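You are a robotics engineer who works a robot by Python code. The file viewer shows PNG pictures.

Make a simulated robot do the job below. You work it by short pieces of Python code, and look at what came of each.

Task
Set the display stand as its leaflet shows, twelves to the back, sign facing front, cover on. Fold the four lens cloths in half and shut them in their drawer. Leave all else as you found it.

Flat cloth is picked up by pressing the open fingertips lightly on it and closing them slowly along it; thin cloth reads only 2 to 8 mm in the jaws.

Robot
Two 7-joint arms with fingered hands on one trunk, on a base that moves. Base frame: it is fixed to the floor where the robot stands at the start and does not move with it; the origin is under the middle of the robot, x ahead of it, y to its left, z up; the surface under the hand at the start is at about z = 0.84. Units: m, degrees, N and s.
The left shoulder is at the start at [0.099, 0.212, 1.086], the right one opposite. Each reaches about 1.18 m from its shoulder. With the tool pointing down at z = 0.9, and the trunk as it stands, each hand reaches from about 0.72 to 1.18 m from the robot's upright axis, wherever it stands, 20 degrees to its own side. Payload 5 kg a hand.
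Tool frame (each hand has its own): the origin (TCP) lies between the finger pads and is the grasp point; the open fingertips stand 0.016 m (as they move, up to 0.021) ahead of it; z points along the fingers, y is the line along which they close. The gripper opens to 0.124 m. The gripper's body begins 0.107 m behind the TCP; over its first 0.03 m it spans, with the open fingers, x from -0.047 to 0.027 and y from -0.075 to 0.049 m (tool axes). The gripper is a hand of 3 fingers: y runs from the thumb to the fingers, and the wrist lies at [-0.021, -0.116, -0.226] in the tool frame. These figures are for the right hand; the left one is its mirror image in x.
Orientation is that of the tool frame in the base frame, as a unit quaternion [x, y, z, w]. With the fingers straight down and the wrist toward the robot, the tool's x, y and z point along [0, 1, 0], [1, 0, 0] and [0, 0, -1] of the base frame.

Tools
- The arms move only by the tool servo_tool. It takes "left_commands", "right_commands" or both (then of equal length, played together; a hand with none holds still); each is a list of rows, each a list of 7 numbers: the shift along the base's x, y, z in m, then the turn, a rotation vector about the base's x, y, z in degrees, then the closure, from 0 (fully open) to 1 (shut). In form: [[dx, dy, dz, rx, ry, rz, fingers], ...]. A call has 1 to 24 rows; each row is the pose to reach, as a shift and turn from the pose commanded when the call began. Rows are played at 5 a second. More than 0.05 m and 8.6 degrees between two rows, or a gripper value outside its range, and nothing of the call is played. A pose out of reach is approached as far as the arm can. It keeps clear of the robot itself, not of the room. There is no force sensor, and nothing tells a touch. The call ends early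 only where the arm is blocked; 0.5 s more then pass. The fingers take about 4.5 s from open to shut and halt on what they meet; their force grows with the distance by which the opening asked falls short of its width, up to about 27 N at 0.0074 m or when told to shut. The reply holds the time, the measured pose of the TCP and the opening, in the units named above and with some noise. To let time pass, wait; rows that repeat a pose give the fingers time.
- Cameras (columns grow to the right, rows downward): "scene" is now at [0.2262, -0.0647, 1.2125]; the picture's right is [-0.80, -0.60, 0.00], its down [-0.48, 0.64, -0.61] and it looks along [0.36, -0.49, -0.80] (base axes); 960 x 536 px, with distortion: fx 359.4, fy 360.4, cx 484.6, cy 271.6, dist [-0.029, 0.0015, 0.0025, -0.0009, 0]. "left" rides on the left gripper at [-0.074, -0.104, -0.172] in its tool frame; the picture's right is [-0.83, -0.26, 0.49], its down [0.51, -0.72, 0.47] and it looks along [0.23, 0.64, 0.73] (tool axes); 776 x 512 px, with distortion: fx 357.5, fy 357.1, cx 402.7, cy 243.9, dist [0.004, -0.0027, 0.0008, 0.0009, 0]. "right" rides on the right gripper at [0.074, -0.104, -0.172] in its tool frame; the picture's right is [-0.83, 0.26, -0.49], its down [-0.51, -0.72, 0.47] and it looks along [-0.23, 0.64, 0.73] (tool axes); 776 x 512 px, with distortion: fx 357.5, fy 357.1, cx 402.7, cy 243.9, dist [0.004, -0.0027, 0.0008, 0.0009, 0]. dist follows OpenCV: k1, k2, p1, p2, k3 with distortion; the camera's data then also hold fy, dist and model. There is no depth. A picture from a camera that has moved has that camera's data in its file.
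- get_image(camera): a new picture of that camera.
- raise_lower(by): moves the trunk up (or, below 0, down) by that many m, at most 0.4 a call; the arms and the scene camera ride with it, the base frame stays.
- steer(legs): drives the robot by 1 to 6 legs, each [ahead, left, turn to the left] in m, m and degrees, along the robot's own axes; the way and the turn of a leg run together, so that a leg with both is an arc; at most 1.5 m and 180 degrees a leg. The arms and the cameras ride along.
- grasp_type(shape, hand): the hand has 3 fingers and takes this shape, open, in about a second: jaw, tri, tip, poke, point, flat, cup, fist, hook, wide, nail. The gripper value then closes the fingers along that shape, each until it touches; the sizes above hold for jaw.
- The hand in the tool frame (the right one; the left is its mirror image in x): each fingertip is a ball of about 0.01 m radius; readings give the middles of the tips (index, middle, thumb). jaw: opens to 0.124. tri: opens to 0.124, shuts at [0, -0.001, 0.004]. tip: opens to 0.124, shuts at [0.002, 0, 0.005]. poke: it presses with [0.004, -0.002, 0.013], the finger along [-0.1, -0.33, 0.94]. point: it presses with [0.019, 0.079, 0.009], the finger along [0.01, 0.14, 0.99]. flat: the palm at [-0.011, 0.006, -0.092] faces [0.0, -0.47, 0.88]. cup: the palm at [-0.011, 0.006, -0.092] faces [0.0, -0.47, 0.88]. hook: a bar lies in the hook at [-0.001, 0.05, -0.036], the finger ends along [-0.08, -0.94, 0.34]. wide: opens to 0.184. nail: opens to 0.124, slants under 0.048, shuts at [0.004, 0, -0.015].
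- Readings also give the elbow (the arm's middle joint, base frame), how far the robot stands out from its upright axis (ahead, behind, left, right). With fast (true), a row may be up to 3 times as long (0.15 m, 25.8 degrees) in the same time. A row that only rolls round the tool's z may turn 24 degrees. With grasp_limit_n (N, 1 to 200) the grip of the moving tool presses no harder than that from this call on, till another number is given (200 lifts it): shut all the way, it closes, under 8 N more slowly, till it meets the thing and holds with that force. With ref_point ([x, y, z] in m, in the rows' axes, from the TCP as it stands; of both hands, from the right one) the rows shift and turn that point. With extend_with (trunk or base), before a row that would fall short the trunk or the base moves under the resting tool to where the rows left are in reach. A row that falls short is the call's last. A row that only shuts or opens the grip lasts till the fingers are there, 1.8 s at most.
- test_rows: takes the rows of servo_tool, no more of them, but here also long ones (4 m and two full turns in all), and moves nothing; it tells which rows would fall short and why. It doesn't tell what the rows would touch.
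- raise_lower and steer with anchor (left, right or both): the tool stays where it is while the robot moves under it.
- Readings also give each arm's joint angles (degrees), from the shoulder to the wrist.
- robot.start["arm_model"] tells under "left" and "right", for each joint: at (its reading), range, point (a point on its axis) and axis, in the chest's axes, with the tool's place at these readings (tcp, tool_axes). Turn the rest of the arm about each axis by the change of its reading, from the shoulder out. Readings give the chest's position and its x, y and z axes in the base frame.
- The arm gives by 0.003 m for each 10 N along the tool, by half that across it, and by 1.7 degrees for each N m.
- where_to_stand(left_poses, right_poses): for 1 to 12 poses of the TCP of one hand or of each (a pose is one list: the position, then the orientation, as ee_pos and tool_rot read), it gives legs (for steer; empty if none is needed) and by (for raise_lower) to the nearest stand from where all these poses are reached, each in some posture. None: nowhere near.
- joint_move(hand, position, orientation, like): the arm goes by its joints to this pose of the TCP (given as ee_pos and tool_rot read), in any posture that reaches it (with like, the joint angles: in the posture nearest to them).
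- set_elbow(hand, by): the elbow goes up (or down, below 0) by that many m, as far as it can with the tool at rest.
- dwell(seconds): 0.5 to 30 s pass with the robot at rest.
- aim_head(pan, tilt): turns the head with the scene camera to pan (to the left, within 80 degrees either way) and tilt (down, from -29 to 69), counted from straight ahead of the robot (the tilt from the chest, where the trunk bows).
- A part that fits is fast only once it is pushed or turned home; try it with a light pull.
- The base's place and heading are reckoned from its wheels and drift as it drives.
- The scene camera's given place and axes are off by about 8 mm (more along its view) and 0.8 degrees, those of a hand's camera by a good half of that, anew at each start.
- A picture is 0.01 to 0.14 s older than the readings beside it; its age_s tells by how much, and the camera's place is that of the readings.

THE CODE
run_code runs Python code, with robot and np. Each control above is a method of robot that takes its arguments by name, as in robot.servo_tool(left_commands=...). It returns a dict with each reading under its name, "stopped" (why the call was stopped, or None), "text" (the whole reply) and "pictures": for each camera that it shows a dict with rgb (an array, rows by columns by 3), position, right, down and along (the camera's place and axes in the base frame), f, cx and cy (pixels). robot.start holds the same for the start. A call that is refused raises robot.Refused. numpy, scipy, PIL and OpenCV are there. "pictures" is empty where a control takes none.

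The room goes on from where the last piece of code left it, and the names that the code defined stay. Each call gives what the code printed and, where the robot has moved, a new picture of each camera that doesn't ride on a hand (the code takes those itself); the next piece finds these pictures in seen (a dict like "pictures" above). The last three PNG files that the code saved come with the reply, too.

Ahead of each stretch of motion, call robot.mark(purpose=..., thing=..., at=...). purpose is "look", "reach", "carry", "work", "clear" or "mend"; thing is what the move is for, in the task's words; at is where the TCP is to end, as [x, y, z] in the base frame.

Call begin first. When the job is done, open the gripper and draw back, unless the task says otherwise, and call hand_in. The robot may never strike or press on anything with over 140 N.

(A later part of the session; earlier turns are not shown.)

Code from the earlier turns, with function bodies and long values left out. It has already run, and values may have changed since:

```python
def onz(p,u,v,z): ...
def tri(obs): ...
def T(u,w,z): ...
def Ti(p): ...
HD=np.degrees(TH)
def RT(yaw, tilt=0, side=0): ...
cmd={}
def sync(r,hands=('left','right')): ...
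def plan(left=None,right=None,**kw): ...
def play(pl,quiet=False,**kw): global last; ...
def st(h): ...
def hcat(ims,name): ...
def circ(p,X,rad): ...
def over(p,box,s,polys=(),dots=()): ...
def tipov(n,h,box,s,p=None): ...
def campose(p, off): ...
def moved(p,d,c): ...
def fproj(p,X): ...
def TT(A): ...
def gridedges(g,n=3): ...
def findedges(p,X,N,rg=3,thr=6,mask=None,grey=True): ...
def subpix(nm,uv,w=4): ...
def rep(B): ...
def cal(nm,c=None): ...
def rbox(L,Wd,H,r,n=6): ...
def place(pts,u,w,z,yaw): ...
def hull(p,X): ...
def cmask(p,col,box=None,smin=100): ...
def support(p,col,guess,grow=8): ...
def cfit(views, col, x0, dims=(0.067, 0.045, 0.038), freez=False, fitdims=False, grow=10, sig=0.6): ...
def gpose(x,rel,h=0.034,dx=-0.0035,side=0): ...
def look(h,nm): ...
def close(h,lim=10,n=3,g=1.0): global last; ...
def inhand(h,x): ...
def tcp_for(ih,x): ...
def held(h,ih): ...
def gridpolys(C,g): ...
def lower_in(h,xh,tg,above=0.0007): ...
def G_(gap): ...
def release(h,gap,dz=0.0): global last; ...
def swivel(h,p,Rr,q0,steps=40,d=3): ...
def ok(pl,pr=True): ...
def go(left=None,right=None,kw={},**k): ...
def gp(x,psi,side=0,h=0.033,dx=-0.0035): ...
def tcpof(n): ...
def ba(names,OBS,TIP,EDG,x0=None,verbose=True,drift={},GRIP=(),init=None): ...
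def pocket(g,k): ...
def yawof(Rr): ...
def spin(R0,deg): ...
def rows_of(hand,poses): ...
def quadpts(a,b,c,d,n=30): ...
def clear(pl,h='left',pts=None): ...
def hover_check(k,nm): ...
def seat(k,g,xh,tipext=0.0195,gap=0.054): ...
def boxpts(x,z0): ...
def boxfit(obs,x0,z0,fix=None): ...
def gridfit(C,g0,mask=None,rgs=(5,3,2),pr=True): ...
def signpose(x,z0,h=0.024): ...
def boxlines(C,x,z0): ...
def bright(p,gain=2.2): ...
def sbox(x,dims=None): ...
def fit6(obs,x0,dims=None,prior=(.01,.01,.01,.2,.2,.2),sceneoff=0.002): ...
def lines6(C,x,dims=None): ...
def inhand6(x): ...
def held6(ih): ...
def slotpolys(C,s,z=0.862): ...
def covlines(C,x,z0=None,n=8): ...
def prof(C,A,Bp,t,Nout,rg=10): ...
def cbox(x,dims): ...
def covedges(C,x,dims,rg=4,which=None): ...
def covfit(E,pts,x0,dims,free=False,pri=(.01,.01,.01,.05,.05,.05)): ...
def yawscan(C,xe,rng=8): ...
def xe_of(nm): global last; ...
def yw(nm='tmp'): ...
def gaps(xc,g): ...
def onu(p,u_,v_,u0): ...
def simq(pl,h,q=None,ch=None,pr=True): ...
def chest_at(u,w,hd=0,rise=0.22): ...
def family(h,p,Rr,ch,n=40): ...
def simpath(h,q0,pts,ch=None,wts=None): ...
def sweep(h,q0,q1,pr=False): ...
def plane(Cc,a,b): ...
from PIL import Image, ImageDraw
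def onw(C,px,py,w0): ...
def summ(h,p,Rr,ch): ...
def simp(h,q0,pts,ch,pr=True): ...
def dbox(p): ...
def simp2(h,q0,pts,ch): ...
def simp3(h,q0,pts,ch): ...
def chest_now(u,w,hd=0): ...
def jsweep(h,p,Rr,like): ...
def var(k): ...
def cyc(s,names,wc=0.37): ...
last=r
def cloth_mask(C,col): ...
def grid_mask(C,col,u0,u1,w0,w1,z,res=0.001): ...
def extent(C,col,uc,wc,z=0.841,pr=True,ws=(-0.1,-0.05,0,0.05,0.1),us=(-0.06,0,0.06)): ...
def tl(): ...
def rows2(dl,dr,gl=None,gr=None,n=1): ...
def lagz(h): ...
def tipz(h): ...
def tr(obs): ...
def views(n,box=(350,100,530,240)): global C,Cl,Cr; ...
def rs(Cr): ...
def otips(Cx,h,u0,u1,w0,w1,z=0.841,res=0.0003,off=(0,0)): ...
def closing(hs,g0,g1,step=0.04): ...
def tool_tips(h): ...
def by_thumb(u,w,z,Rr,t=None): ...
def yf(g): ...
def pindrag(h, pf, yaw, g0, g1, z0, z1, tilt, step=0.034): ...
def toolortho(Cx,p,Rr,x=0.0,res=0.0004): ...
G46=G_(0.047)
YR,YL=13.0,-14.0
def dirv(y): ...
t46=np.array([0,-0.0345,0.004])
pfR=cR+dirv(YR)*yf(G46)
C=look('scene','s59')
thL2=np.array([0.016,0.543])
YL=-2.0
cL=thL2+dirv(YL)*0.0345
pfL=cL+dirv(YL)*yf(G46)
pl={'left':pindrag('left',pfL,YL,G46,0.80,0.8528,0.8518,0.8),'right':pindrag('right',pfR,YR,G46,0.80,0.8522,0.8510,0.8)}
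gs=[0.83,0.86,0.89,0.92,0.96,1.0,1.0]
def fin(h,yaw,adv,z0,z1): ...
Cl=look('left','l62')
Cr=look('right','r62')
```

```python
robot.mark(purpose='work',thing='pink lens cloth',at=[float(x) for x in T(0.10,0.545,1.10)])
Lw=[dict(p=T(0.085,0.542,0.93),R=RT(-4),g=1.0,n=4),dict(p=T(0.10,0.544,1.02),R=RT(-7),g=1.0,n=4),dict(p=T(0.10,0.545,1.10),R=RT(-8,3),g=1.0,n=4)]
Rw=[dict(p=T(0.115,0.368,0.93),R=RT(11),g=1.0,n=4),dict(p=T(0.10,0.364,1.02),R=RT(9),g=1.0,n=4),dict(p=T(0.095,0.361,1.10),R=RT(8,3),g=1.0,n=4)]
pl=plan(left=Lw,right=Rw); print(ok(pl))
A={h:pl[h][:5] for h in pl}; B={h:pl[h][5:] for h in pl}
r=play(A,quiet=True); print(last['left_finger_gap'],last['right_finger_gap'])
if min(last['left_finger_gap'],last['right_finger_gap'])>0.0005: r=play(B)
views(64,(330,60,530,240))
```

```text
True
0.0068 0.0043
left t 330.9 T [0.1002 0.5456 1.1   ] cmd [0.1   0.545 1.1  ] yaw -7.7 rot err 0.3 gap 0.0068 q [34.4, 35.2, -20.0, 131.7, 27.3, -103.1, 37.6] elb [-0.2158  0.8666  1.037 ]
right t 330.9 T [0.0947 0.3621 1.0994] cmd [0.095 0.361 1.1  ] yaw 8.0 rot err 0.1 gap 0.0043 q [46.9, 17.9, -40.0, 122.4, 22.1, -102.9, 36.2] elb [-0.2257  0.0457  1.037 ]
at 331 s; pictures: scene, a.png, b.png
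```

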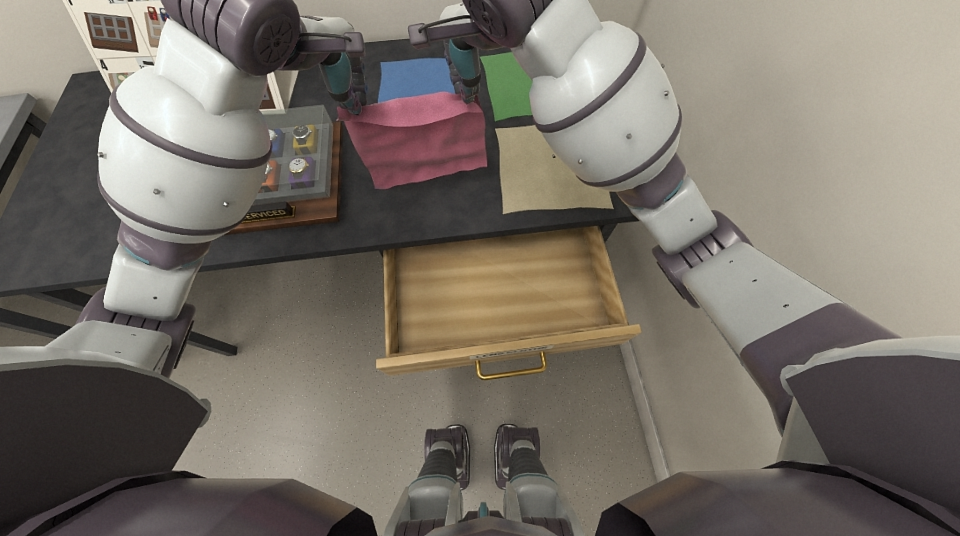

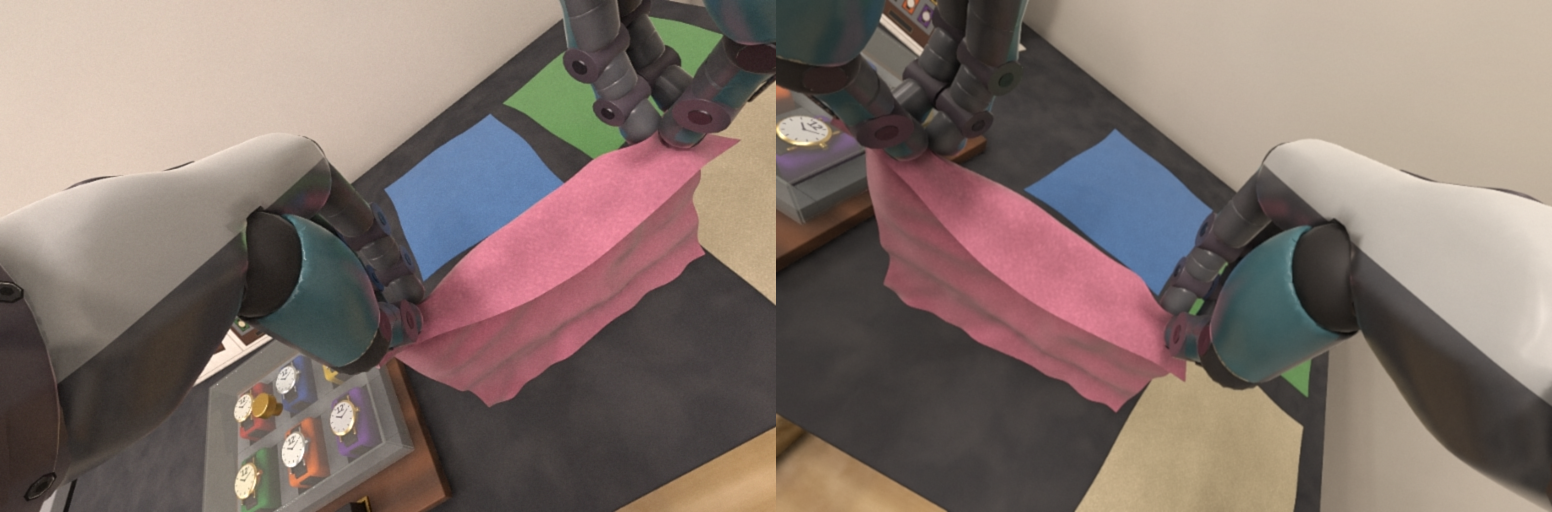

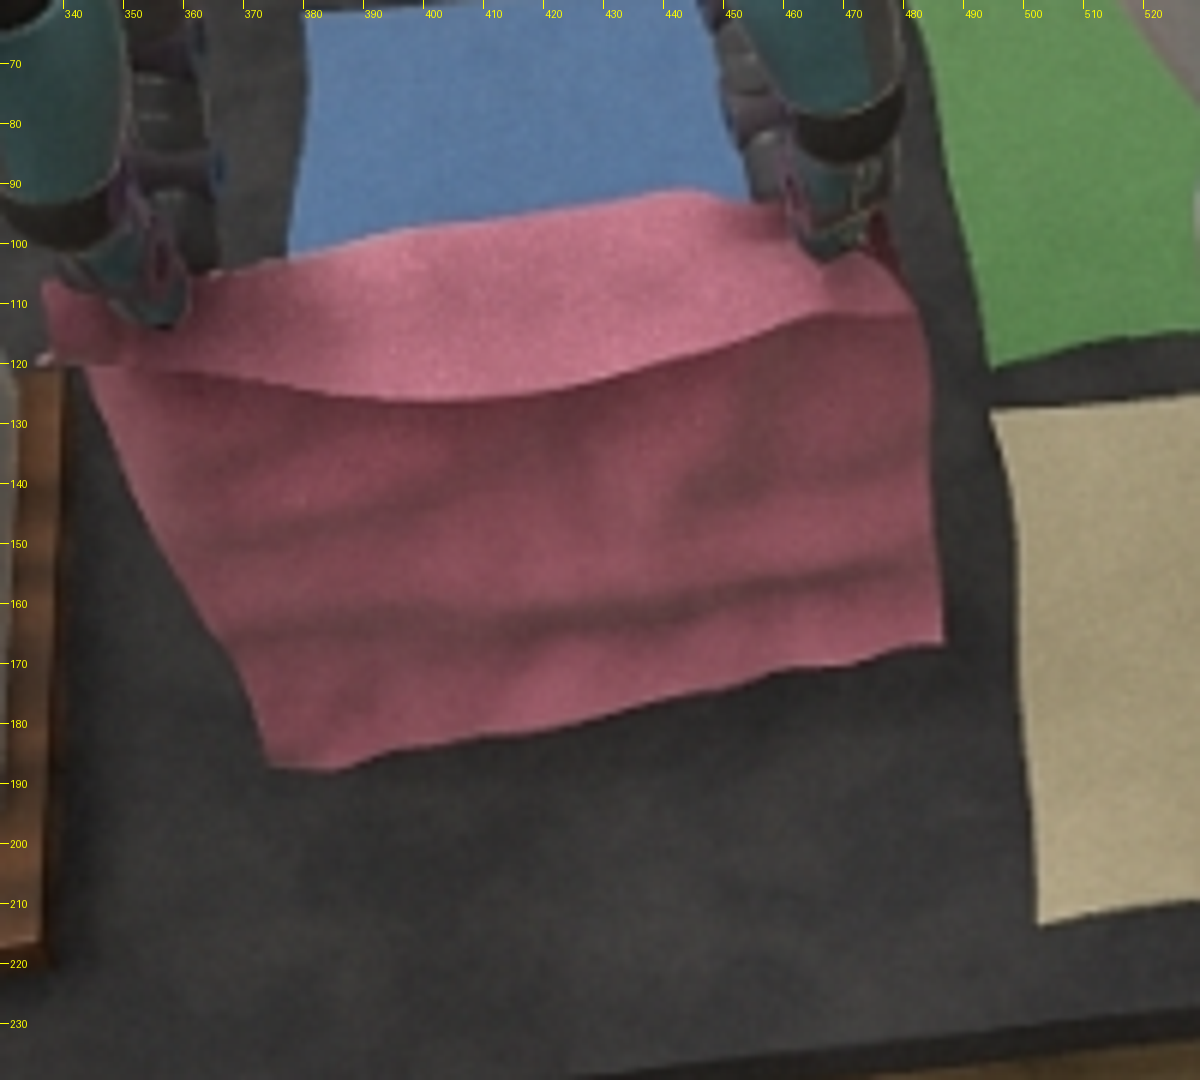

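```python
for k,o in {'botL':[(C,374,187.3),(Cl,489,407),(rs(Cr),107,283)],'botR':[(C,486.8,166.8),(Cl,704,253),(rs(Cr),341,411)],'lipR':[(C,481.5,112),(Cl,740,139),(rs(Cr),409,382)],'lipL':[(C,336,119.5),(Cl,385,365)]}.items():
    X,e=tri(o); print(k,np.round(Ti(X),3),e)
def cycD(s,names,wc=0.375):
    out=[]; y=-8*s; ww=wc+s*0.093
    for nm,u,w in (('pink',0.1,0.455),('cream',0.06,0.17),('blue',0.37,0.45),('green',0.37,0.15)):
        if nm not in names: continue
        out+=[(nm,T(u,w+s*0.097,0.852),RT(0)),('lift',T(u-0.02 if u>0.2 else u+0.03,w+s*0.097,0.98),RT(y/2)),('lift2',T(min(u,0.2),w+s*0.095,1.09),RT(y)),('over',T(-0.05,ww,1.085),RT(y,3)),('touch',T(-0.185,ww,0.955),RT(y,3)),('turn',T(-0.065,ww,0.86),RT(y,0)),('end',T(-0.172,ww,0.745),RT(y,3)),('out',T(-0.12,ww,0.88),RT(y,0)),('out2',T(0,ww,0.92),RT(0))]
    return out
qr=last['right_joint angles']; ql=last['left_joint angles']
for u0,w0,hd in ((-0.58,0.41,-8),(-0.60,0.40,-7),(-0.62,0.40,-7),(-0.64,0.40,-7),(-0.66,0.41,-8)):
    ch=chest_now(u0,w0,hd); print(u0,w0,hd)
    for names in (('pink','cream'),('blue','green')):
        print('  ',names,simp3('right',qr,cycD(-1,names),ch)[-62:],'|',simp3('left',ql,cycD(1,names),ch)[-62:])
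```

```text
botL [0.093 0.57  0.895] [[0.3, -0.3], [-0.7, 2.3], [1.9, -0.1]]
botR [0.104 0.328 0.905] [[0.4, -0.6], [-2.4, -0.0], [-1.1, 2.0]]
lipR [0.082 0.343 1.072] [[0.3, -0.9], [-1.8, 2.6], [0.1, 1.6]]
lipL [0.091 0.58  1.078] [[2.4, 0.7], [-5.6, 1.5]]
-0.58 0.41 -8
   ('pink', 'cream') 0.07  0.99] mg 1 minflex 95 minw -0.14 err 0.0003 drawer 0.196 |  0.83  0.99] mg 0 minflex 97 minw 0.61 err 0.0216 drawer 0.164
   ('blue', 'green')  0.24  1.19] mg 1 minflex 9 minw -0.09 err 0.0022 drawer 0.238 |  0.69  1.09] mg 0 minflex 11 minw 0.44 err 0.0216 drawer 0.215
-0.6 0.4 -7
   ('pink', 'cream') 0.07  0.99] mg 3 minflex 92 minw -0.14 err 0.0003 drawer 0.201 |  0.82  0.99] mg 0 minflex 95 minw 0.61 err 0.0079 drawer 0.169
   ('blue', 'green')  0.26  1.22] mg 3 minflex 9 minw -0.09 err 0.0136 drawer 0.241 |   0.67  1.11] mg 0 minflex 9 minw 0.44 err 0.0149 drawer 0.214
-0.62 0.4 -7
   ('pink', 'cream') 0.08  1.  ] mg 5 minflex 89 minw -0.13 err 0.0003 drawer 0.211 |  0.81  0.99] mg 1 minflex 92 minw 0.60 err 0.0000 drawer 0.176
   ('blue', 'green')   0.23  1.2 ] mg 0 minflex 2 minw 0.08 err 0.4284 drawer 0.271 |   0.65  1.13] mg 0 minflex 2 minw 0.38 err 0.4567 drawer 0.217
-0.64 0.4 -7
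   ('pink', 'cream') 0.09  1.01] mg 8 minflex 85 minw -0.12 err 0.0000 drawer 0.221 |  0.8   1.  ] mg 3 minflex 89 minw 0.60 err 0.0000 drawer 0.185
   ('blue', 'green')  0.21  1.22] mg 0 minflex 2 minw -0.17 err 0.4140 drawer 0.277 |   0.62  1.17] mg 0 minflex 2 minw 0.41 err 0.0539 drawer 0.221
-0.66 0.41 -8
   ('pink', 'cream') .1   1.01] mg 10 minflex 81 minw -0.10 err 0.0000 drawer 0.234 |  0.8   1.  ] mg 5 minflex 86 minw 0.60 err 0.0003 drawer 0.193
   ('blue', 'green')  0.21  1.24] mg 0 minflex 2 minw -0.12 err 0.3976 drawer 0.281 |   0.59  1.22] mg 0 minflex 2 minw 0.44 err 0.0751 drawer 0.228
at 331 s; pictures: none, as the robot has not moved
```

```python
WL,WR=0.48,0.296
robot.mark(purpose='carry',thing='pink lens cloth',at=[float(x) for x in T(-0.19,WL,0.93)])
r=robot.steer(legs=[[-0.12,0,0]]); last=r; sync(r); print(r['stopped'],Ti(np.array(list(r['robot x, y, heading'][:2])+[0])),r['robot x, y, heading'][2]-HD)
st('left'); st('right')
Lw=[dict(p=T(-0.075,0.53,1.085),R=RT(-8,3),g=1.0,n=3),dict(p=T(-0.15,0.495,1.02),R=RT(-8,2),g=1.0,n=3),dict(p=T(-0.188,WL,0.94),R=RT(-8,0),g=1.0,n=4)]
Rw=[dict(p=T(-0.085,0.346,1.085),R=RT(8,3),g=1.0,n=3),dict(p=T(-0.16,0.311,1.02),R=RT(8,2),g=1.0,n=3),dict(p=T(-0.198,WR,0.938),R=RT(8,0),g=1.0,n=4)]
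pl=plan(left=Lw,right=Rw); print(ok(pl)); simq(pl,'left'); simq(pl,'right')
```

```text
None [-0.614   0.4407  0.    ] -8.2
left t 332.9 T [-0.0168  0.5616  1.0987] cmd [-0.0168  0.5616  1.0987] yaw -7.8 rot err 0.0 gap 0.0068 q [34.3, 35.2, -20.0, 131.7, 27.3, -103.1, 37.6] elb [-0.3333  0.8824  1.0358]
right t 332.9 T [-0.0224  0.378   1.0982] cmd [-0.0224  0.378   1.0982] yaw 8.0 rot err 0.0 gap 0.0043 q [46.8, 18.0, -40.1, 122.6, 21.9, -102.7, 36.3] elb [-0.3452  0.0609  1.036 ]
True
   [  34.   35.  -20.  132.   27. -103.   38.] [-0.33  0.88  1.03] 0.0001
   [  32.   34.  -23.  137.   24. -106.   41.] [-0.34  0.88  1.02] 0.0
   [  28.   33.  -27.  141.   19. -107.   44.] [-0.37  0.87  1.01] 0.0
   [  23.   32.  -32.  143.   12. -106.   46.] [-0.4   0.86  0.98] 0.0045
   [  19.   33.  -35.  143.    8. -102.   48.] [-0.44  0.87  0.98] 0.0007
   [ 15.  33. -38. 142.   4. -99.  49.] [-0.46  0.88  0.97] 0.0
   [ 14.  33. -38. 142.   3. -98.  49.] [-0.47  0.88  0.97] 0.0001
   [  46.   18.  -40.  123.   22. -103.   36.] [-0.35  0.06  1.03] 0.0001
   [  43.   22.  -39.  129.   23. -104.   37.] [-0.38  0.03  1.02] 0.0
   [  37.   26.  -38.  135.   22. -103.   38.] [-0.43  0.01  1.01] 0.0
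   [ 29.  32. -38. 140.  20. -98.  39.] [-0.49 -0.03  1.  ] 0.0
   [ 24.  35. -38. 140.  18. -93.  39.] [-0.53 -0.04  0.99] 0.0
   [ 19.  37. -39. 139.  15. -89.  39.] [-0.57 -0.05  0.99] 0.0
   [ 18.  37. -39. 139.  15. -88.  39.] [-0.57 -0.05  0.99] 0.0001
at 333 s; pictures: scene
```

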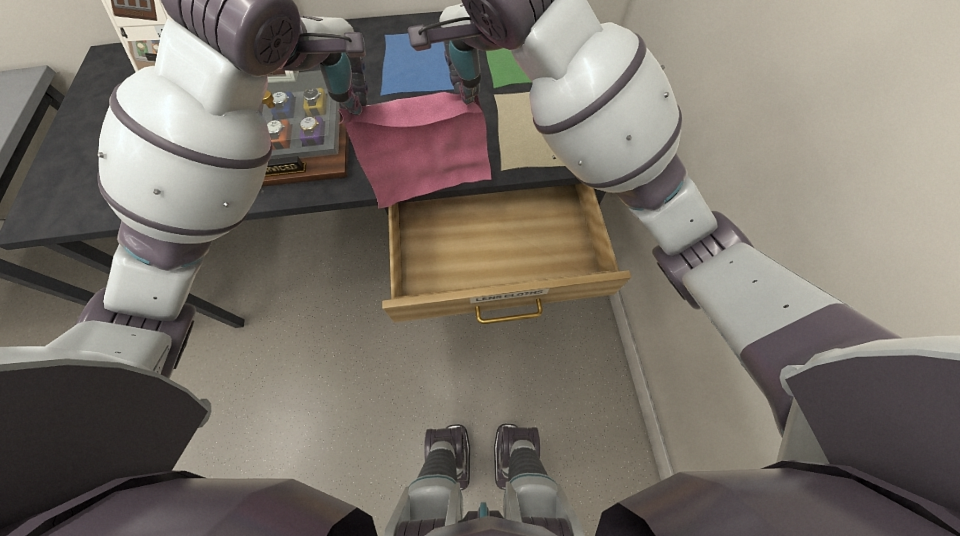

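```python
C=look('scene','s65'); over(C,(370,170,650,335),5).save('c.png')
Lw=[dict(p=T(-0.06,0.535,1.075),R=RT(-8,3),g=1.0,n=3),dict(p=T(-0.12,0.50,1.0),R=RT(-8,1),g=1.0,n=4),dict(p=T(-0.183,WL,0.945),R=RT(-8,0),g=1.0,n=5)]
Rw=[dict(p=T(-0.068,0.351,1.075),R=RT(8,3),g=1.0,n=3),dict(p=T(-0.13,0.316,1.0),R=RT(8,1),g=1.0,n=4),dict(p=T(-0.193,WR,0.943),R=RT(8,0),g=1.0,n=5)]
go(left=Lw,right=Rw); views(66,(370,150,590,330))
over(cal('s65'),(370,170,650,335),5).save('c.png')
```

```text
left t 340.5 T [-0.184   0.4813  0.9457] cmd [-0.183  0.48   0.945] yaw -8.1 rot err 0.2 gap 0.0068 q [14.8, 32.4, -37.2, 141.5, 3.9, -98.8, 48.2] elb [-0.4647  0.8741  0.9681]
right t 340.5 T [-0.1936  0.2963  0.9446] cmd [-0.193  0.296  0.943] yaw 8.0 rot err 0.2 gap 0.0043 q [19.5, 36.9, -38.9, 138.8, 15.9, -88.9, 39.3] elb [-0.567  -0.0522  0.995 ]
at 341 s; pictures: scene, a.png, b.png, c.png
```

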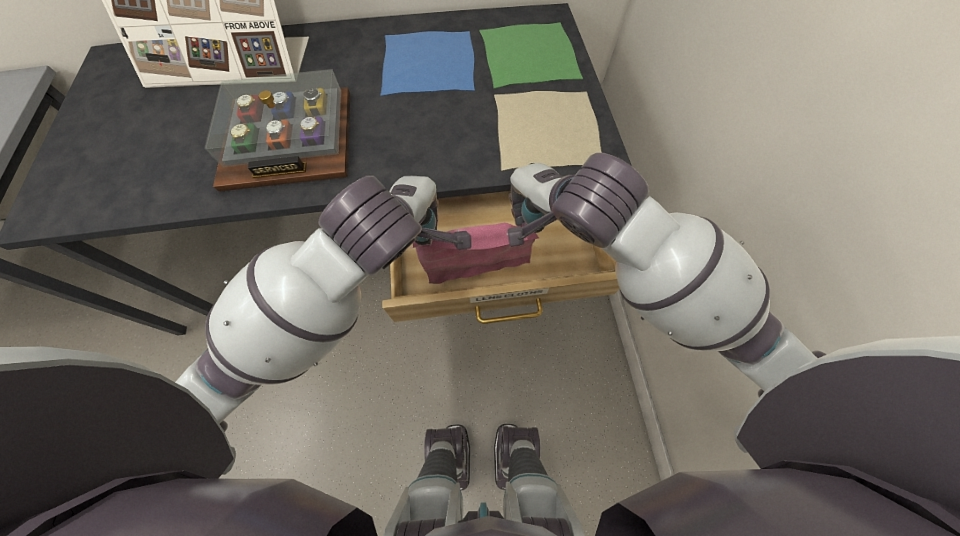

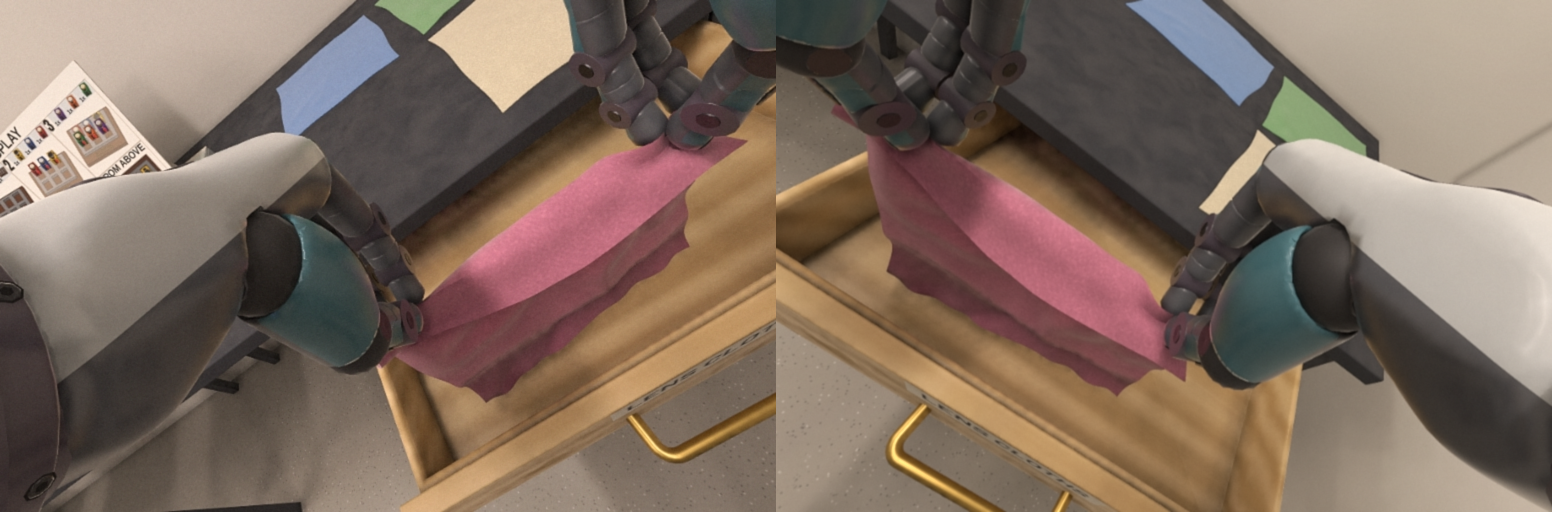

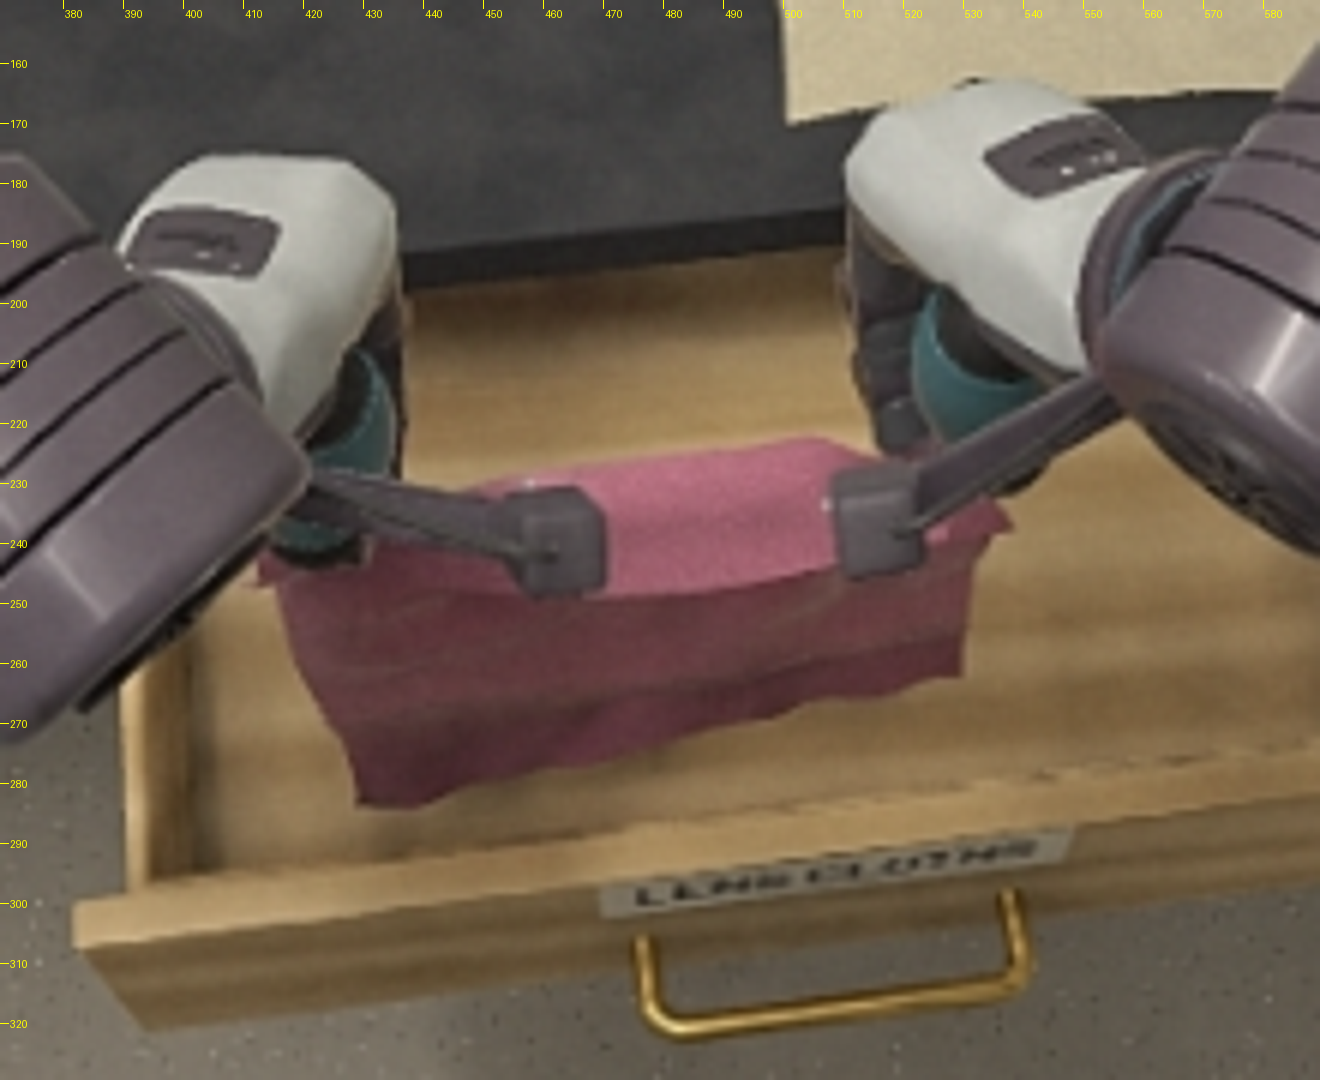

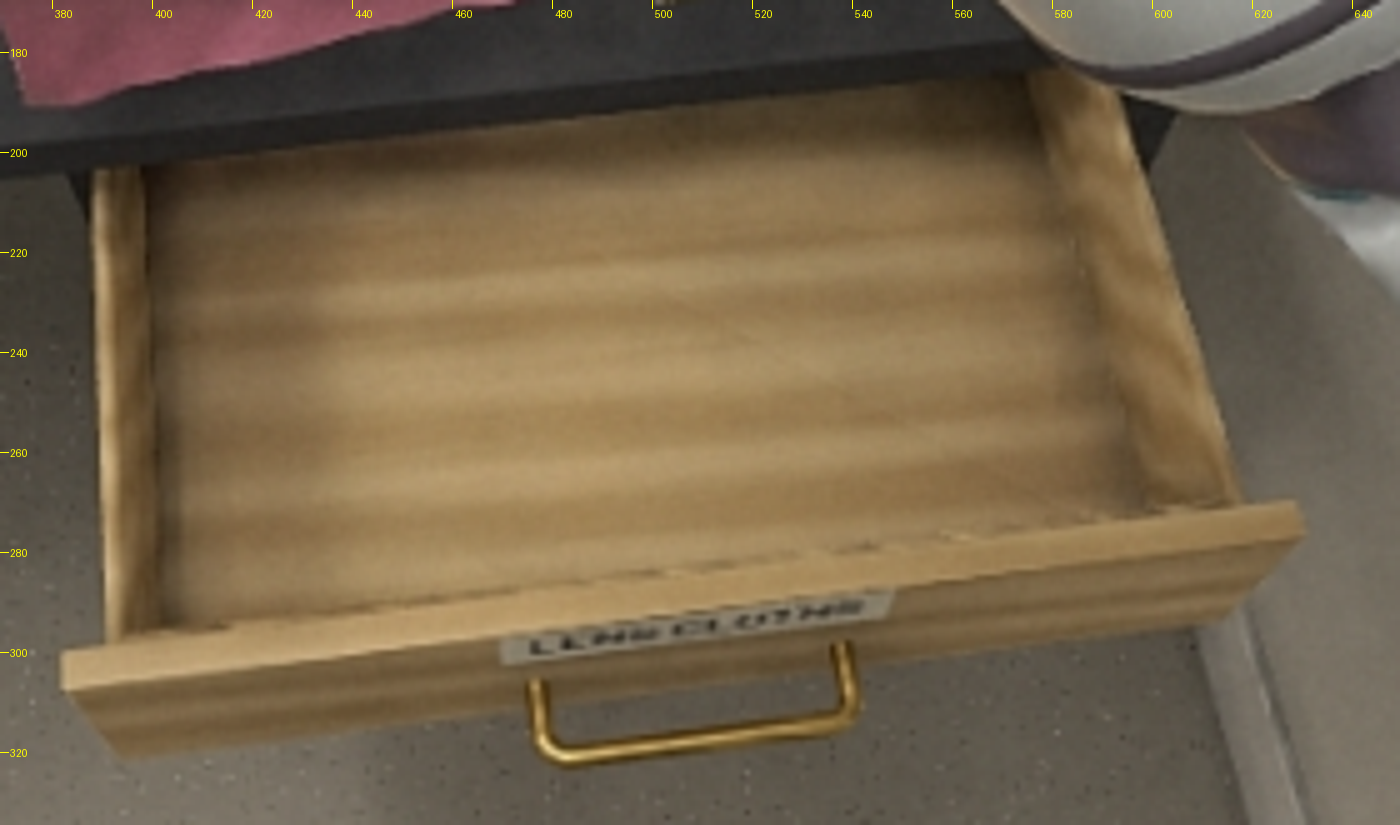

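```python
views(67,(340,150,660,340))
Image.fromarray(C['rgb']).save('c.png')
tl(); st('left'); st('right')
```

```text
left lag mm [-1.   1.3  0.7] z 0.9457 gap 0.0068 rot [ 0.2 -0.  -0.1] tips [[-0.1742, 0.4707, 0.9417], [-0.1733, 0.4961, 0.9429], [-0.1885, 0.4808, 0.9446]]
right lag mm [-0.6  0.3  1.6] z 0.9446 gap 0.0043 rot [-0.  -0.2  0. ] tips [[-0.1855, 0.3056, 0.94], [-0.1848, 0.2817, 0.9415], [-0.2012, 0.2946, 0.9419]]
left t 340.5 T [-0.184   0.4813  0.9457] cmd [-0.183  0.48   0.945] yaw -8.1 rot err 0.2 gap 0.0068 q [14.8, 32.4, -37.2, 141.5, 3.9, -98.8, 48.2] elb [-0.4647  0.8741  0.9681]
right t 340.5 T [-0.1936  0.2963  0.9446] cmd [-0.193  0.296  0.943] yaw 8.0 rot err 0.2 gap 0.0043 q [19.5, 36.9, -38.9, 138.8, 15.9, -88.9, 39.3] elb [-0.567  -0.0522  0.995 ]
at 342 s; pictures: a.png, b.png, c.png
```

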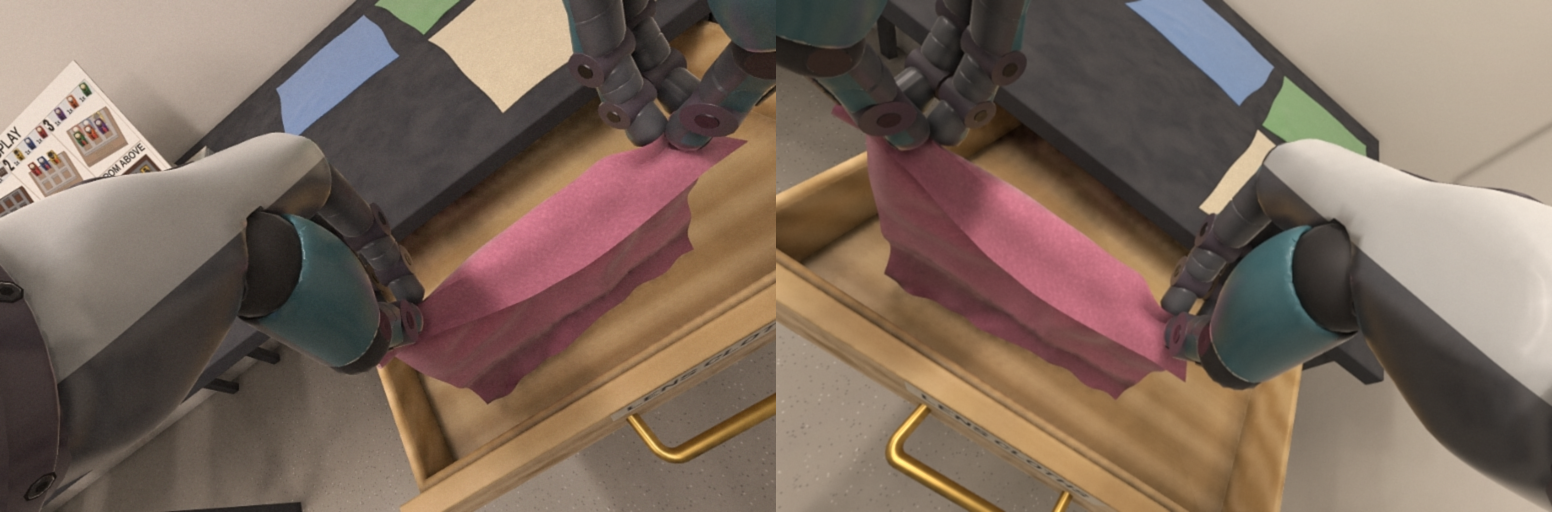

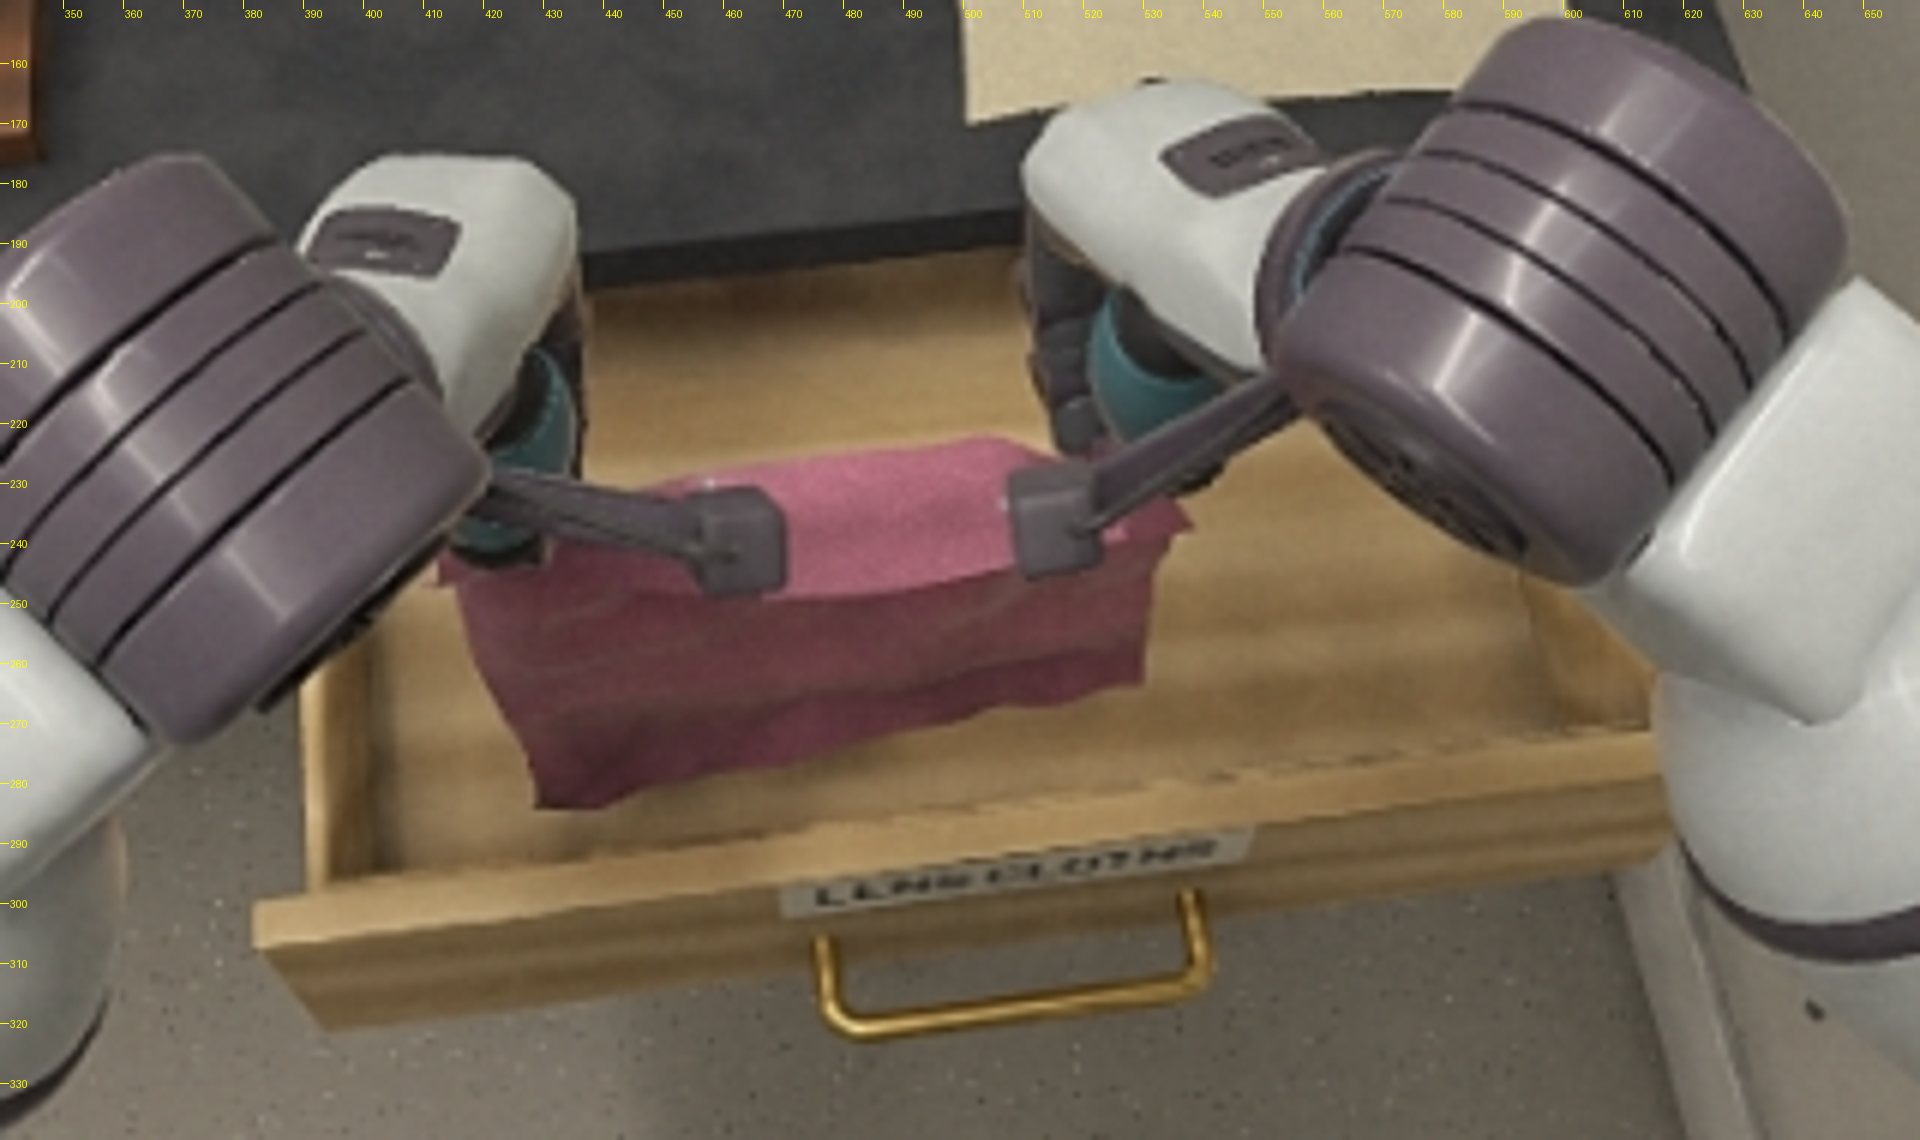

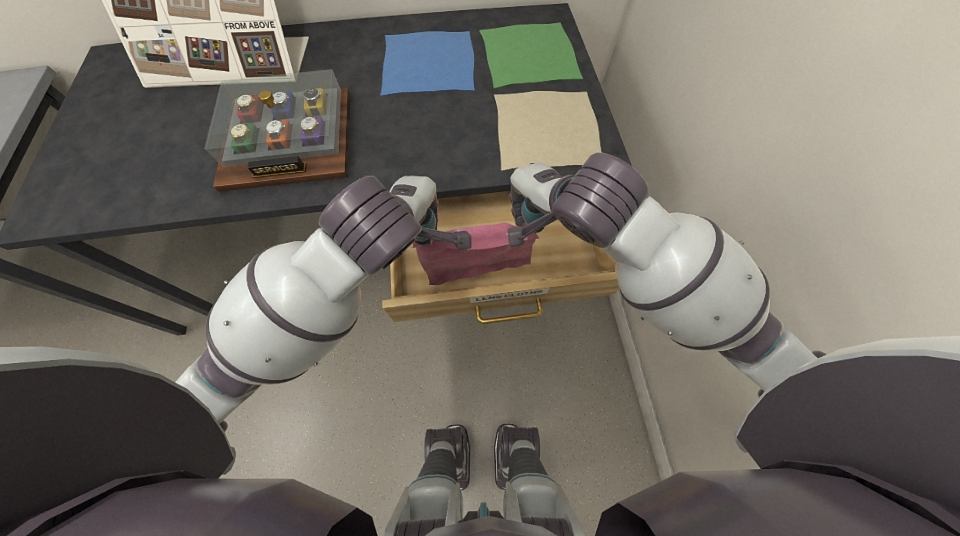

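```python
Cr2=rs(Cr)
for nm,obs in dict(BL=[(C,428.7,283.5),(Cl,487,402),(Cr2,886-776,274)],BR=[(C,530,263),(Cl,692,250),(Cr2,1117-776,398)],
   lipR=[(C,538,237.5),(Cl,746,141),(Cr2,1186-776,381)],lipL=[(C,412.5,246),(Cl,380,366),(Cr2,832-776,110)]).items():
    X,e=tri(obs); print(nm,Ti(X),e)
    X,e=tri(obs[1:]); print('   hands only',Ti(X),e)
print('panel FL',Ti(onz(C,382.3,307,0.808)),'back',Ti(onz(C,382,299.6,0.808)))
print('panel mid front',Ti(onz(C,548,286.5,0.808)), 'inner wall top', Ti(onz(C,548,279.5,0.798)))
print('table edge', Ti(onz(C,470,189.5,0.84)), Ti(onz(C,470,194.5,0.815)))
```

```text
BL [-0.1995  0.5045  0.7508] [[0.6, 0.2], [-0.4, 2.7], [2.8, -1.9]]
   hands only [-0.2035  0.4998  0.7642] [[1.4, 2.0], [2.0, -2.0]]
BR [-0.1818  0.2668  0.7477] [[-0.3, 0.4], [-1.4, -2.2], [-0.6, 1.4]]
   hands only [-0.1822  0.2672  0.7476] [[-1.4, -1.6], [-1.1, 1.5]]
lipR [-0.2061  0.2769  0.9178] [[-0.1, -0.1], [-1.1, -0.6], [-0.3, 1.4]]
   hands only [-0.2068  0.278   0.9196] [[-1.0, -1.0], [-0.7, 0.9]]
lipL [-0.2036  0.5086  0.9407] [[0.6, 0.6], [-1.6, 2.8], [5.2, -1.4]]
   hands only [-0.2084  0.5032  0.9482] [[1.4, 2.1], [2.3, -2.1]]
panel FL [-0.2604  0.5991  0.808 ] back [-0.2442  0.5992  0.808 ]
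panel mid front [-0.2668  0.2523  0.808 ] inner wall top [-0.2474  0.2462  0.798 ]
table edge [-0.0203  0.384   0.84  ] [-0.0159  0.3841  0.815 ]
at 342 s; pictures: none, as the robot has not moved
```

```python
def both(pts,du=-0.008,dz=-0.001,WL_=None,WR_=None,**k):
    WL_=WL if WL_ is None else WL_; WR_=WR if WR_ is None else WR_
    L=[dict(p=T(u,WL_,z),R=RT(-8,t),v=v) for u,z,t,v in pts]
    Rr=[dict(p=T(u+du,WR_,z+dz),R=RT(8,t),v=v) for u,z,t,v in pts]
    return plan(L,Rr,**k)
pl=both([(-0.183,0.917,0,0.02),(-0.160,0.890,3,0.02),(-0.068,0.792,14,0.02)],du=-0.006)
print(len(pl['left']),ok(pl))
for h in pl: simq(pl,h)
```

```text
12 True
   [ 14.  32. -37. 141.   4. -98.  48.] [-0.47  0.87  0.97] 0.0001
   [ 12.  33. -38. 138.   1. -92.  49.] [-0.48  0.88  0.97] 0.0
   [ 11.  34. -39. 133.  -2. -84.  50.] [-0.49  0.89  0.97] 0.0
   [ 11.  34. -39. 128.  -6. -77.  51.] [-0.49  0.89  0.97] 0.0
   [ 10.  34. -39. 123.  -9. -70.  53.] [-0.5   0.89  0.97] 0.0
   [ 10.  33. -40. 118. -13. -64.  54.] [-0.5   0.88  0.96] 0.0
   [ 10.  32. -40. 117. -13. -63.  55.] [-0.5   0.88  0.96] 0.0001
   [ 19.  37. -39. 138.  16. -88.  39.] [-0.57 -0.05  0.99] 0.0001
   [ 17.  37. -40. 135.  13. -82.  39.] [-0.58 -0.05  0.99] 0.0
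   [ 16.  37. -41. 130.   9. -75.  39.] [-0.59 -0.05  0.99] 0.0
   [ 16.  36. -41. 125.   6. -68.  39.] [-0.59 -0.04  0.98] 0.0
   [ 15.  34. -41. 120.   3. -61.  39.] [-0.59 -0.03  0.97] 0.0
   [ 15.  32. -42. 115.  -1. -54.  40.] [-0.59 -0.02  0.97] 0.0
   [ 15.  32. -42. 114.  -1. -54.  40.] [-0.59 -0.01  0.97] 0.0001
at 342 s; pictures: scene
```

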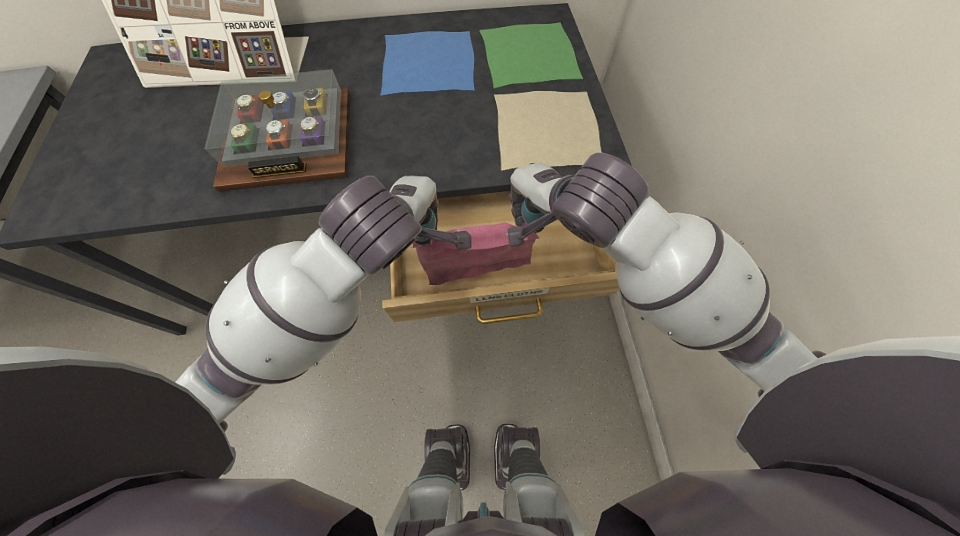

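```python
robot.mark(purpose='work',thing='pink lens cloth',at=[float(x) for x in pl['left'][-1][0]])
play(pl)
tl()
views(68,(360,150,660,340))
```

```text
left t 344.4 T [-0.0685  0.4811  0.792 ] cmd [-0.068  0.48   0.792] yaw -8.2 rot err 0.4 gap 0.0068 q [10.4, 32.7, -39.8, 117.5, -13.0, -63.2, 54.4] elb [-0.4964  0.8789  0.9641]
right t 344.4 T [-0.0747  0.2968  0.7925] cmd [-0.074  0.296  0.791] yaw 8.1 rot err 0.2 gap 0.0043 q [15.0, 32.2, -41.7, 114.0, -0.8, -53.6, 39.6] elb [-0.5901 -0.0142  0.9661]
left lag mm [-0.5  1.1  0. ] z 0.792 gap 0.0068 rot [ 0.3 -0.1 -0.1] tips [[-0.0581, 0.4705, 0.7907], [-0.0574, 0.4959, 0.7914], [-0.0726, 0.4806, 0.7899]]
right lag mm [-0.7  0.8  1.5] z 0.7925 gap 0.0043 rot [0.  0.1 0.1] tips [[-0.0658, 0.3062, 0.7903], [-0.0653, 0.2823, 0.7911], [-0.0814, 0.2952, 0.788]]
at 344 s; pictures: scene, a.png, b.png
```

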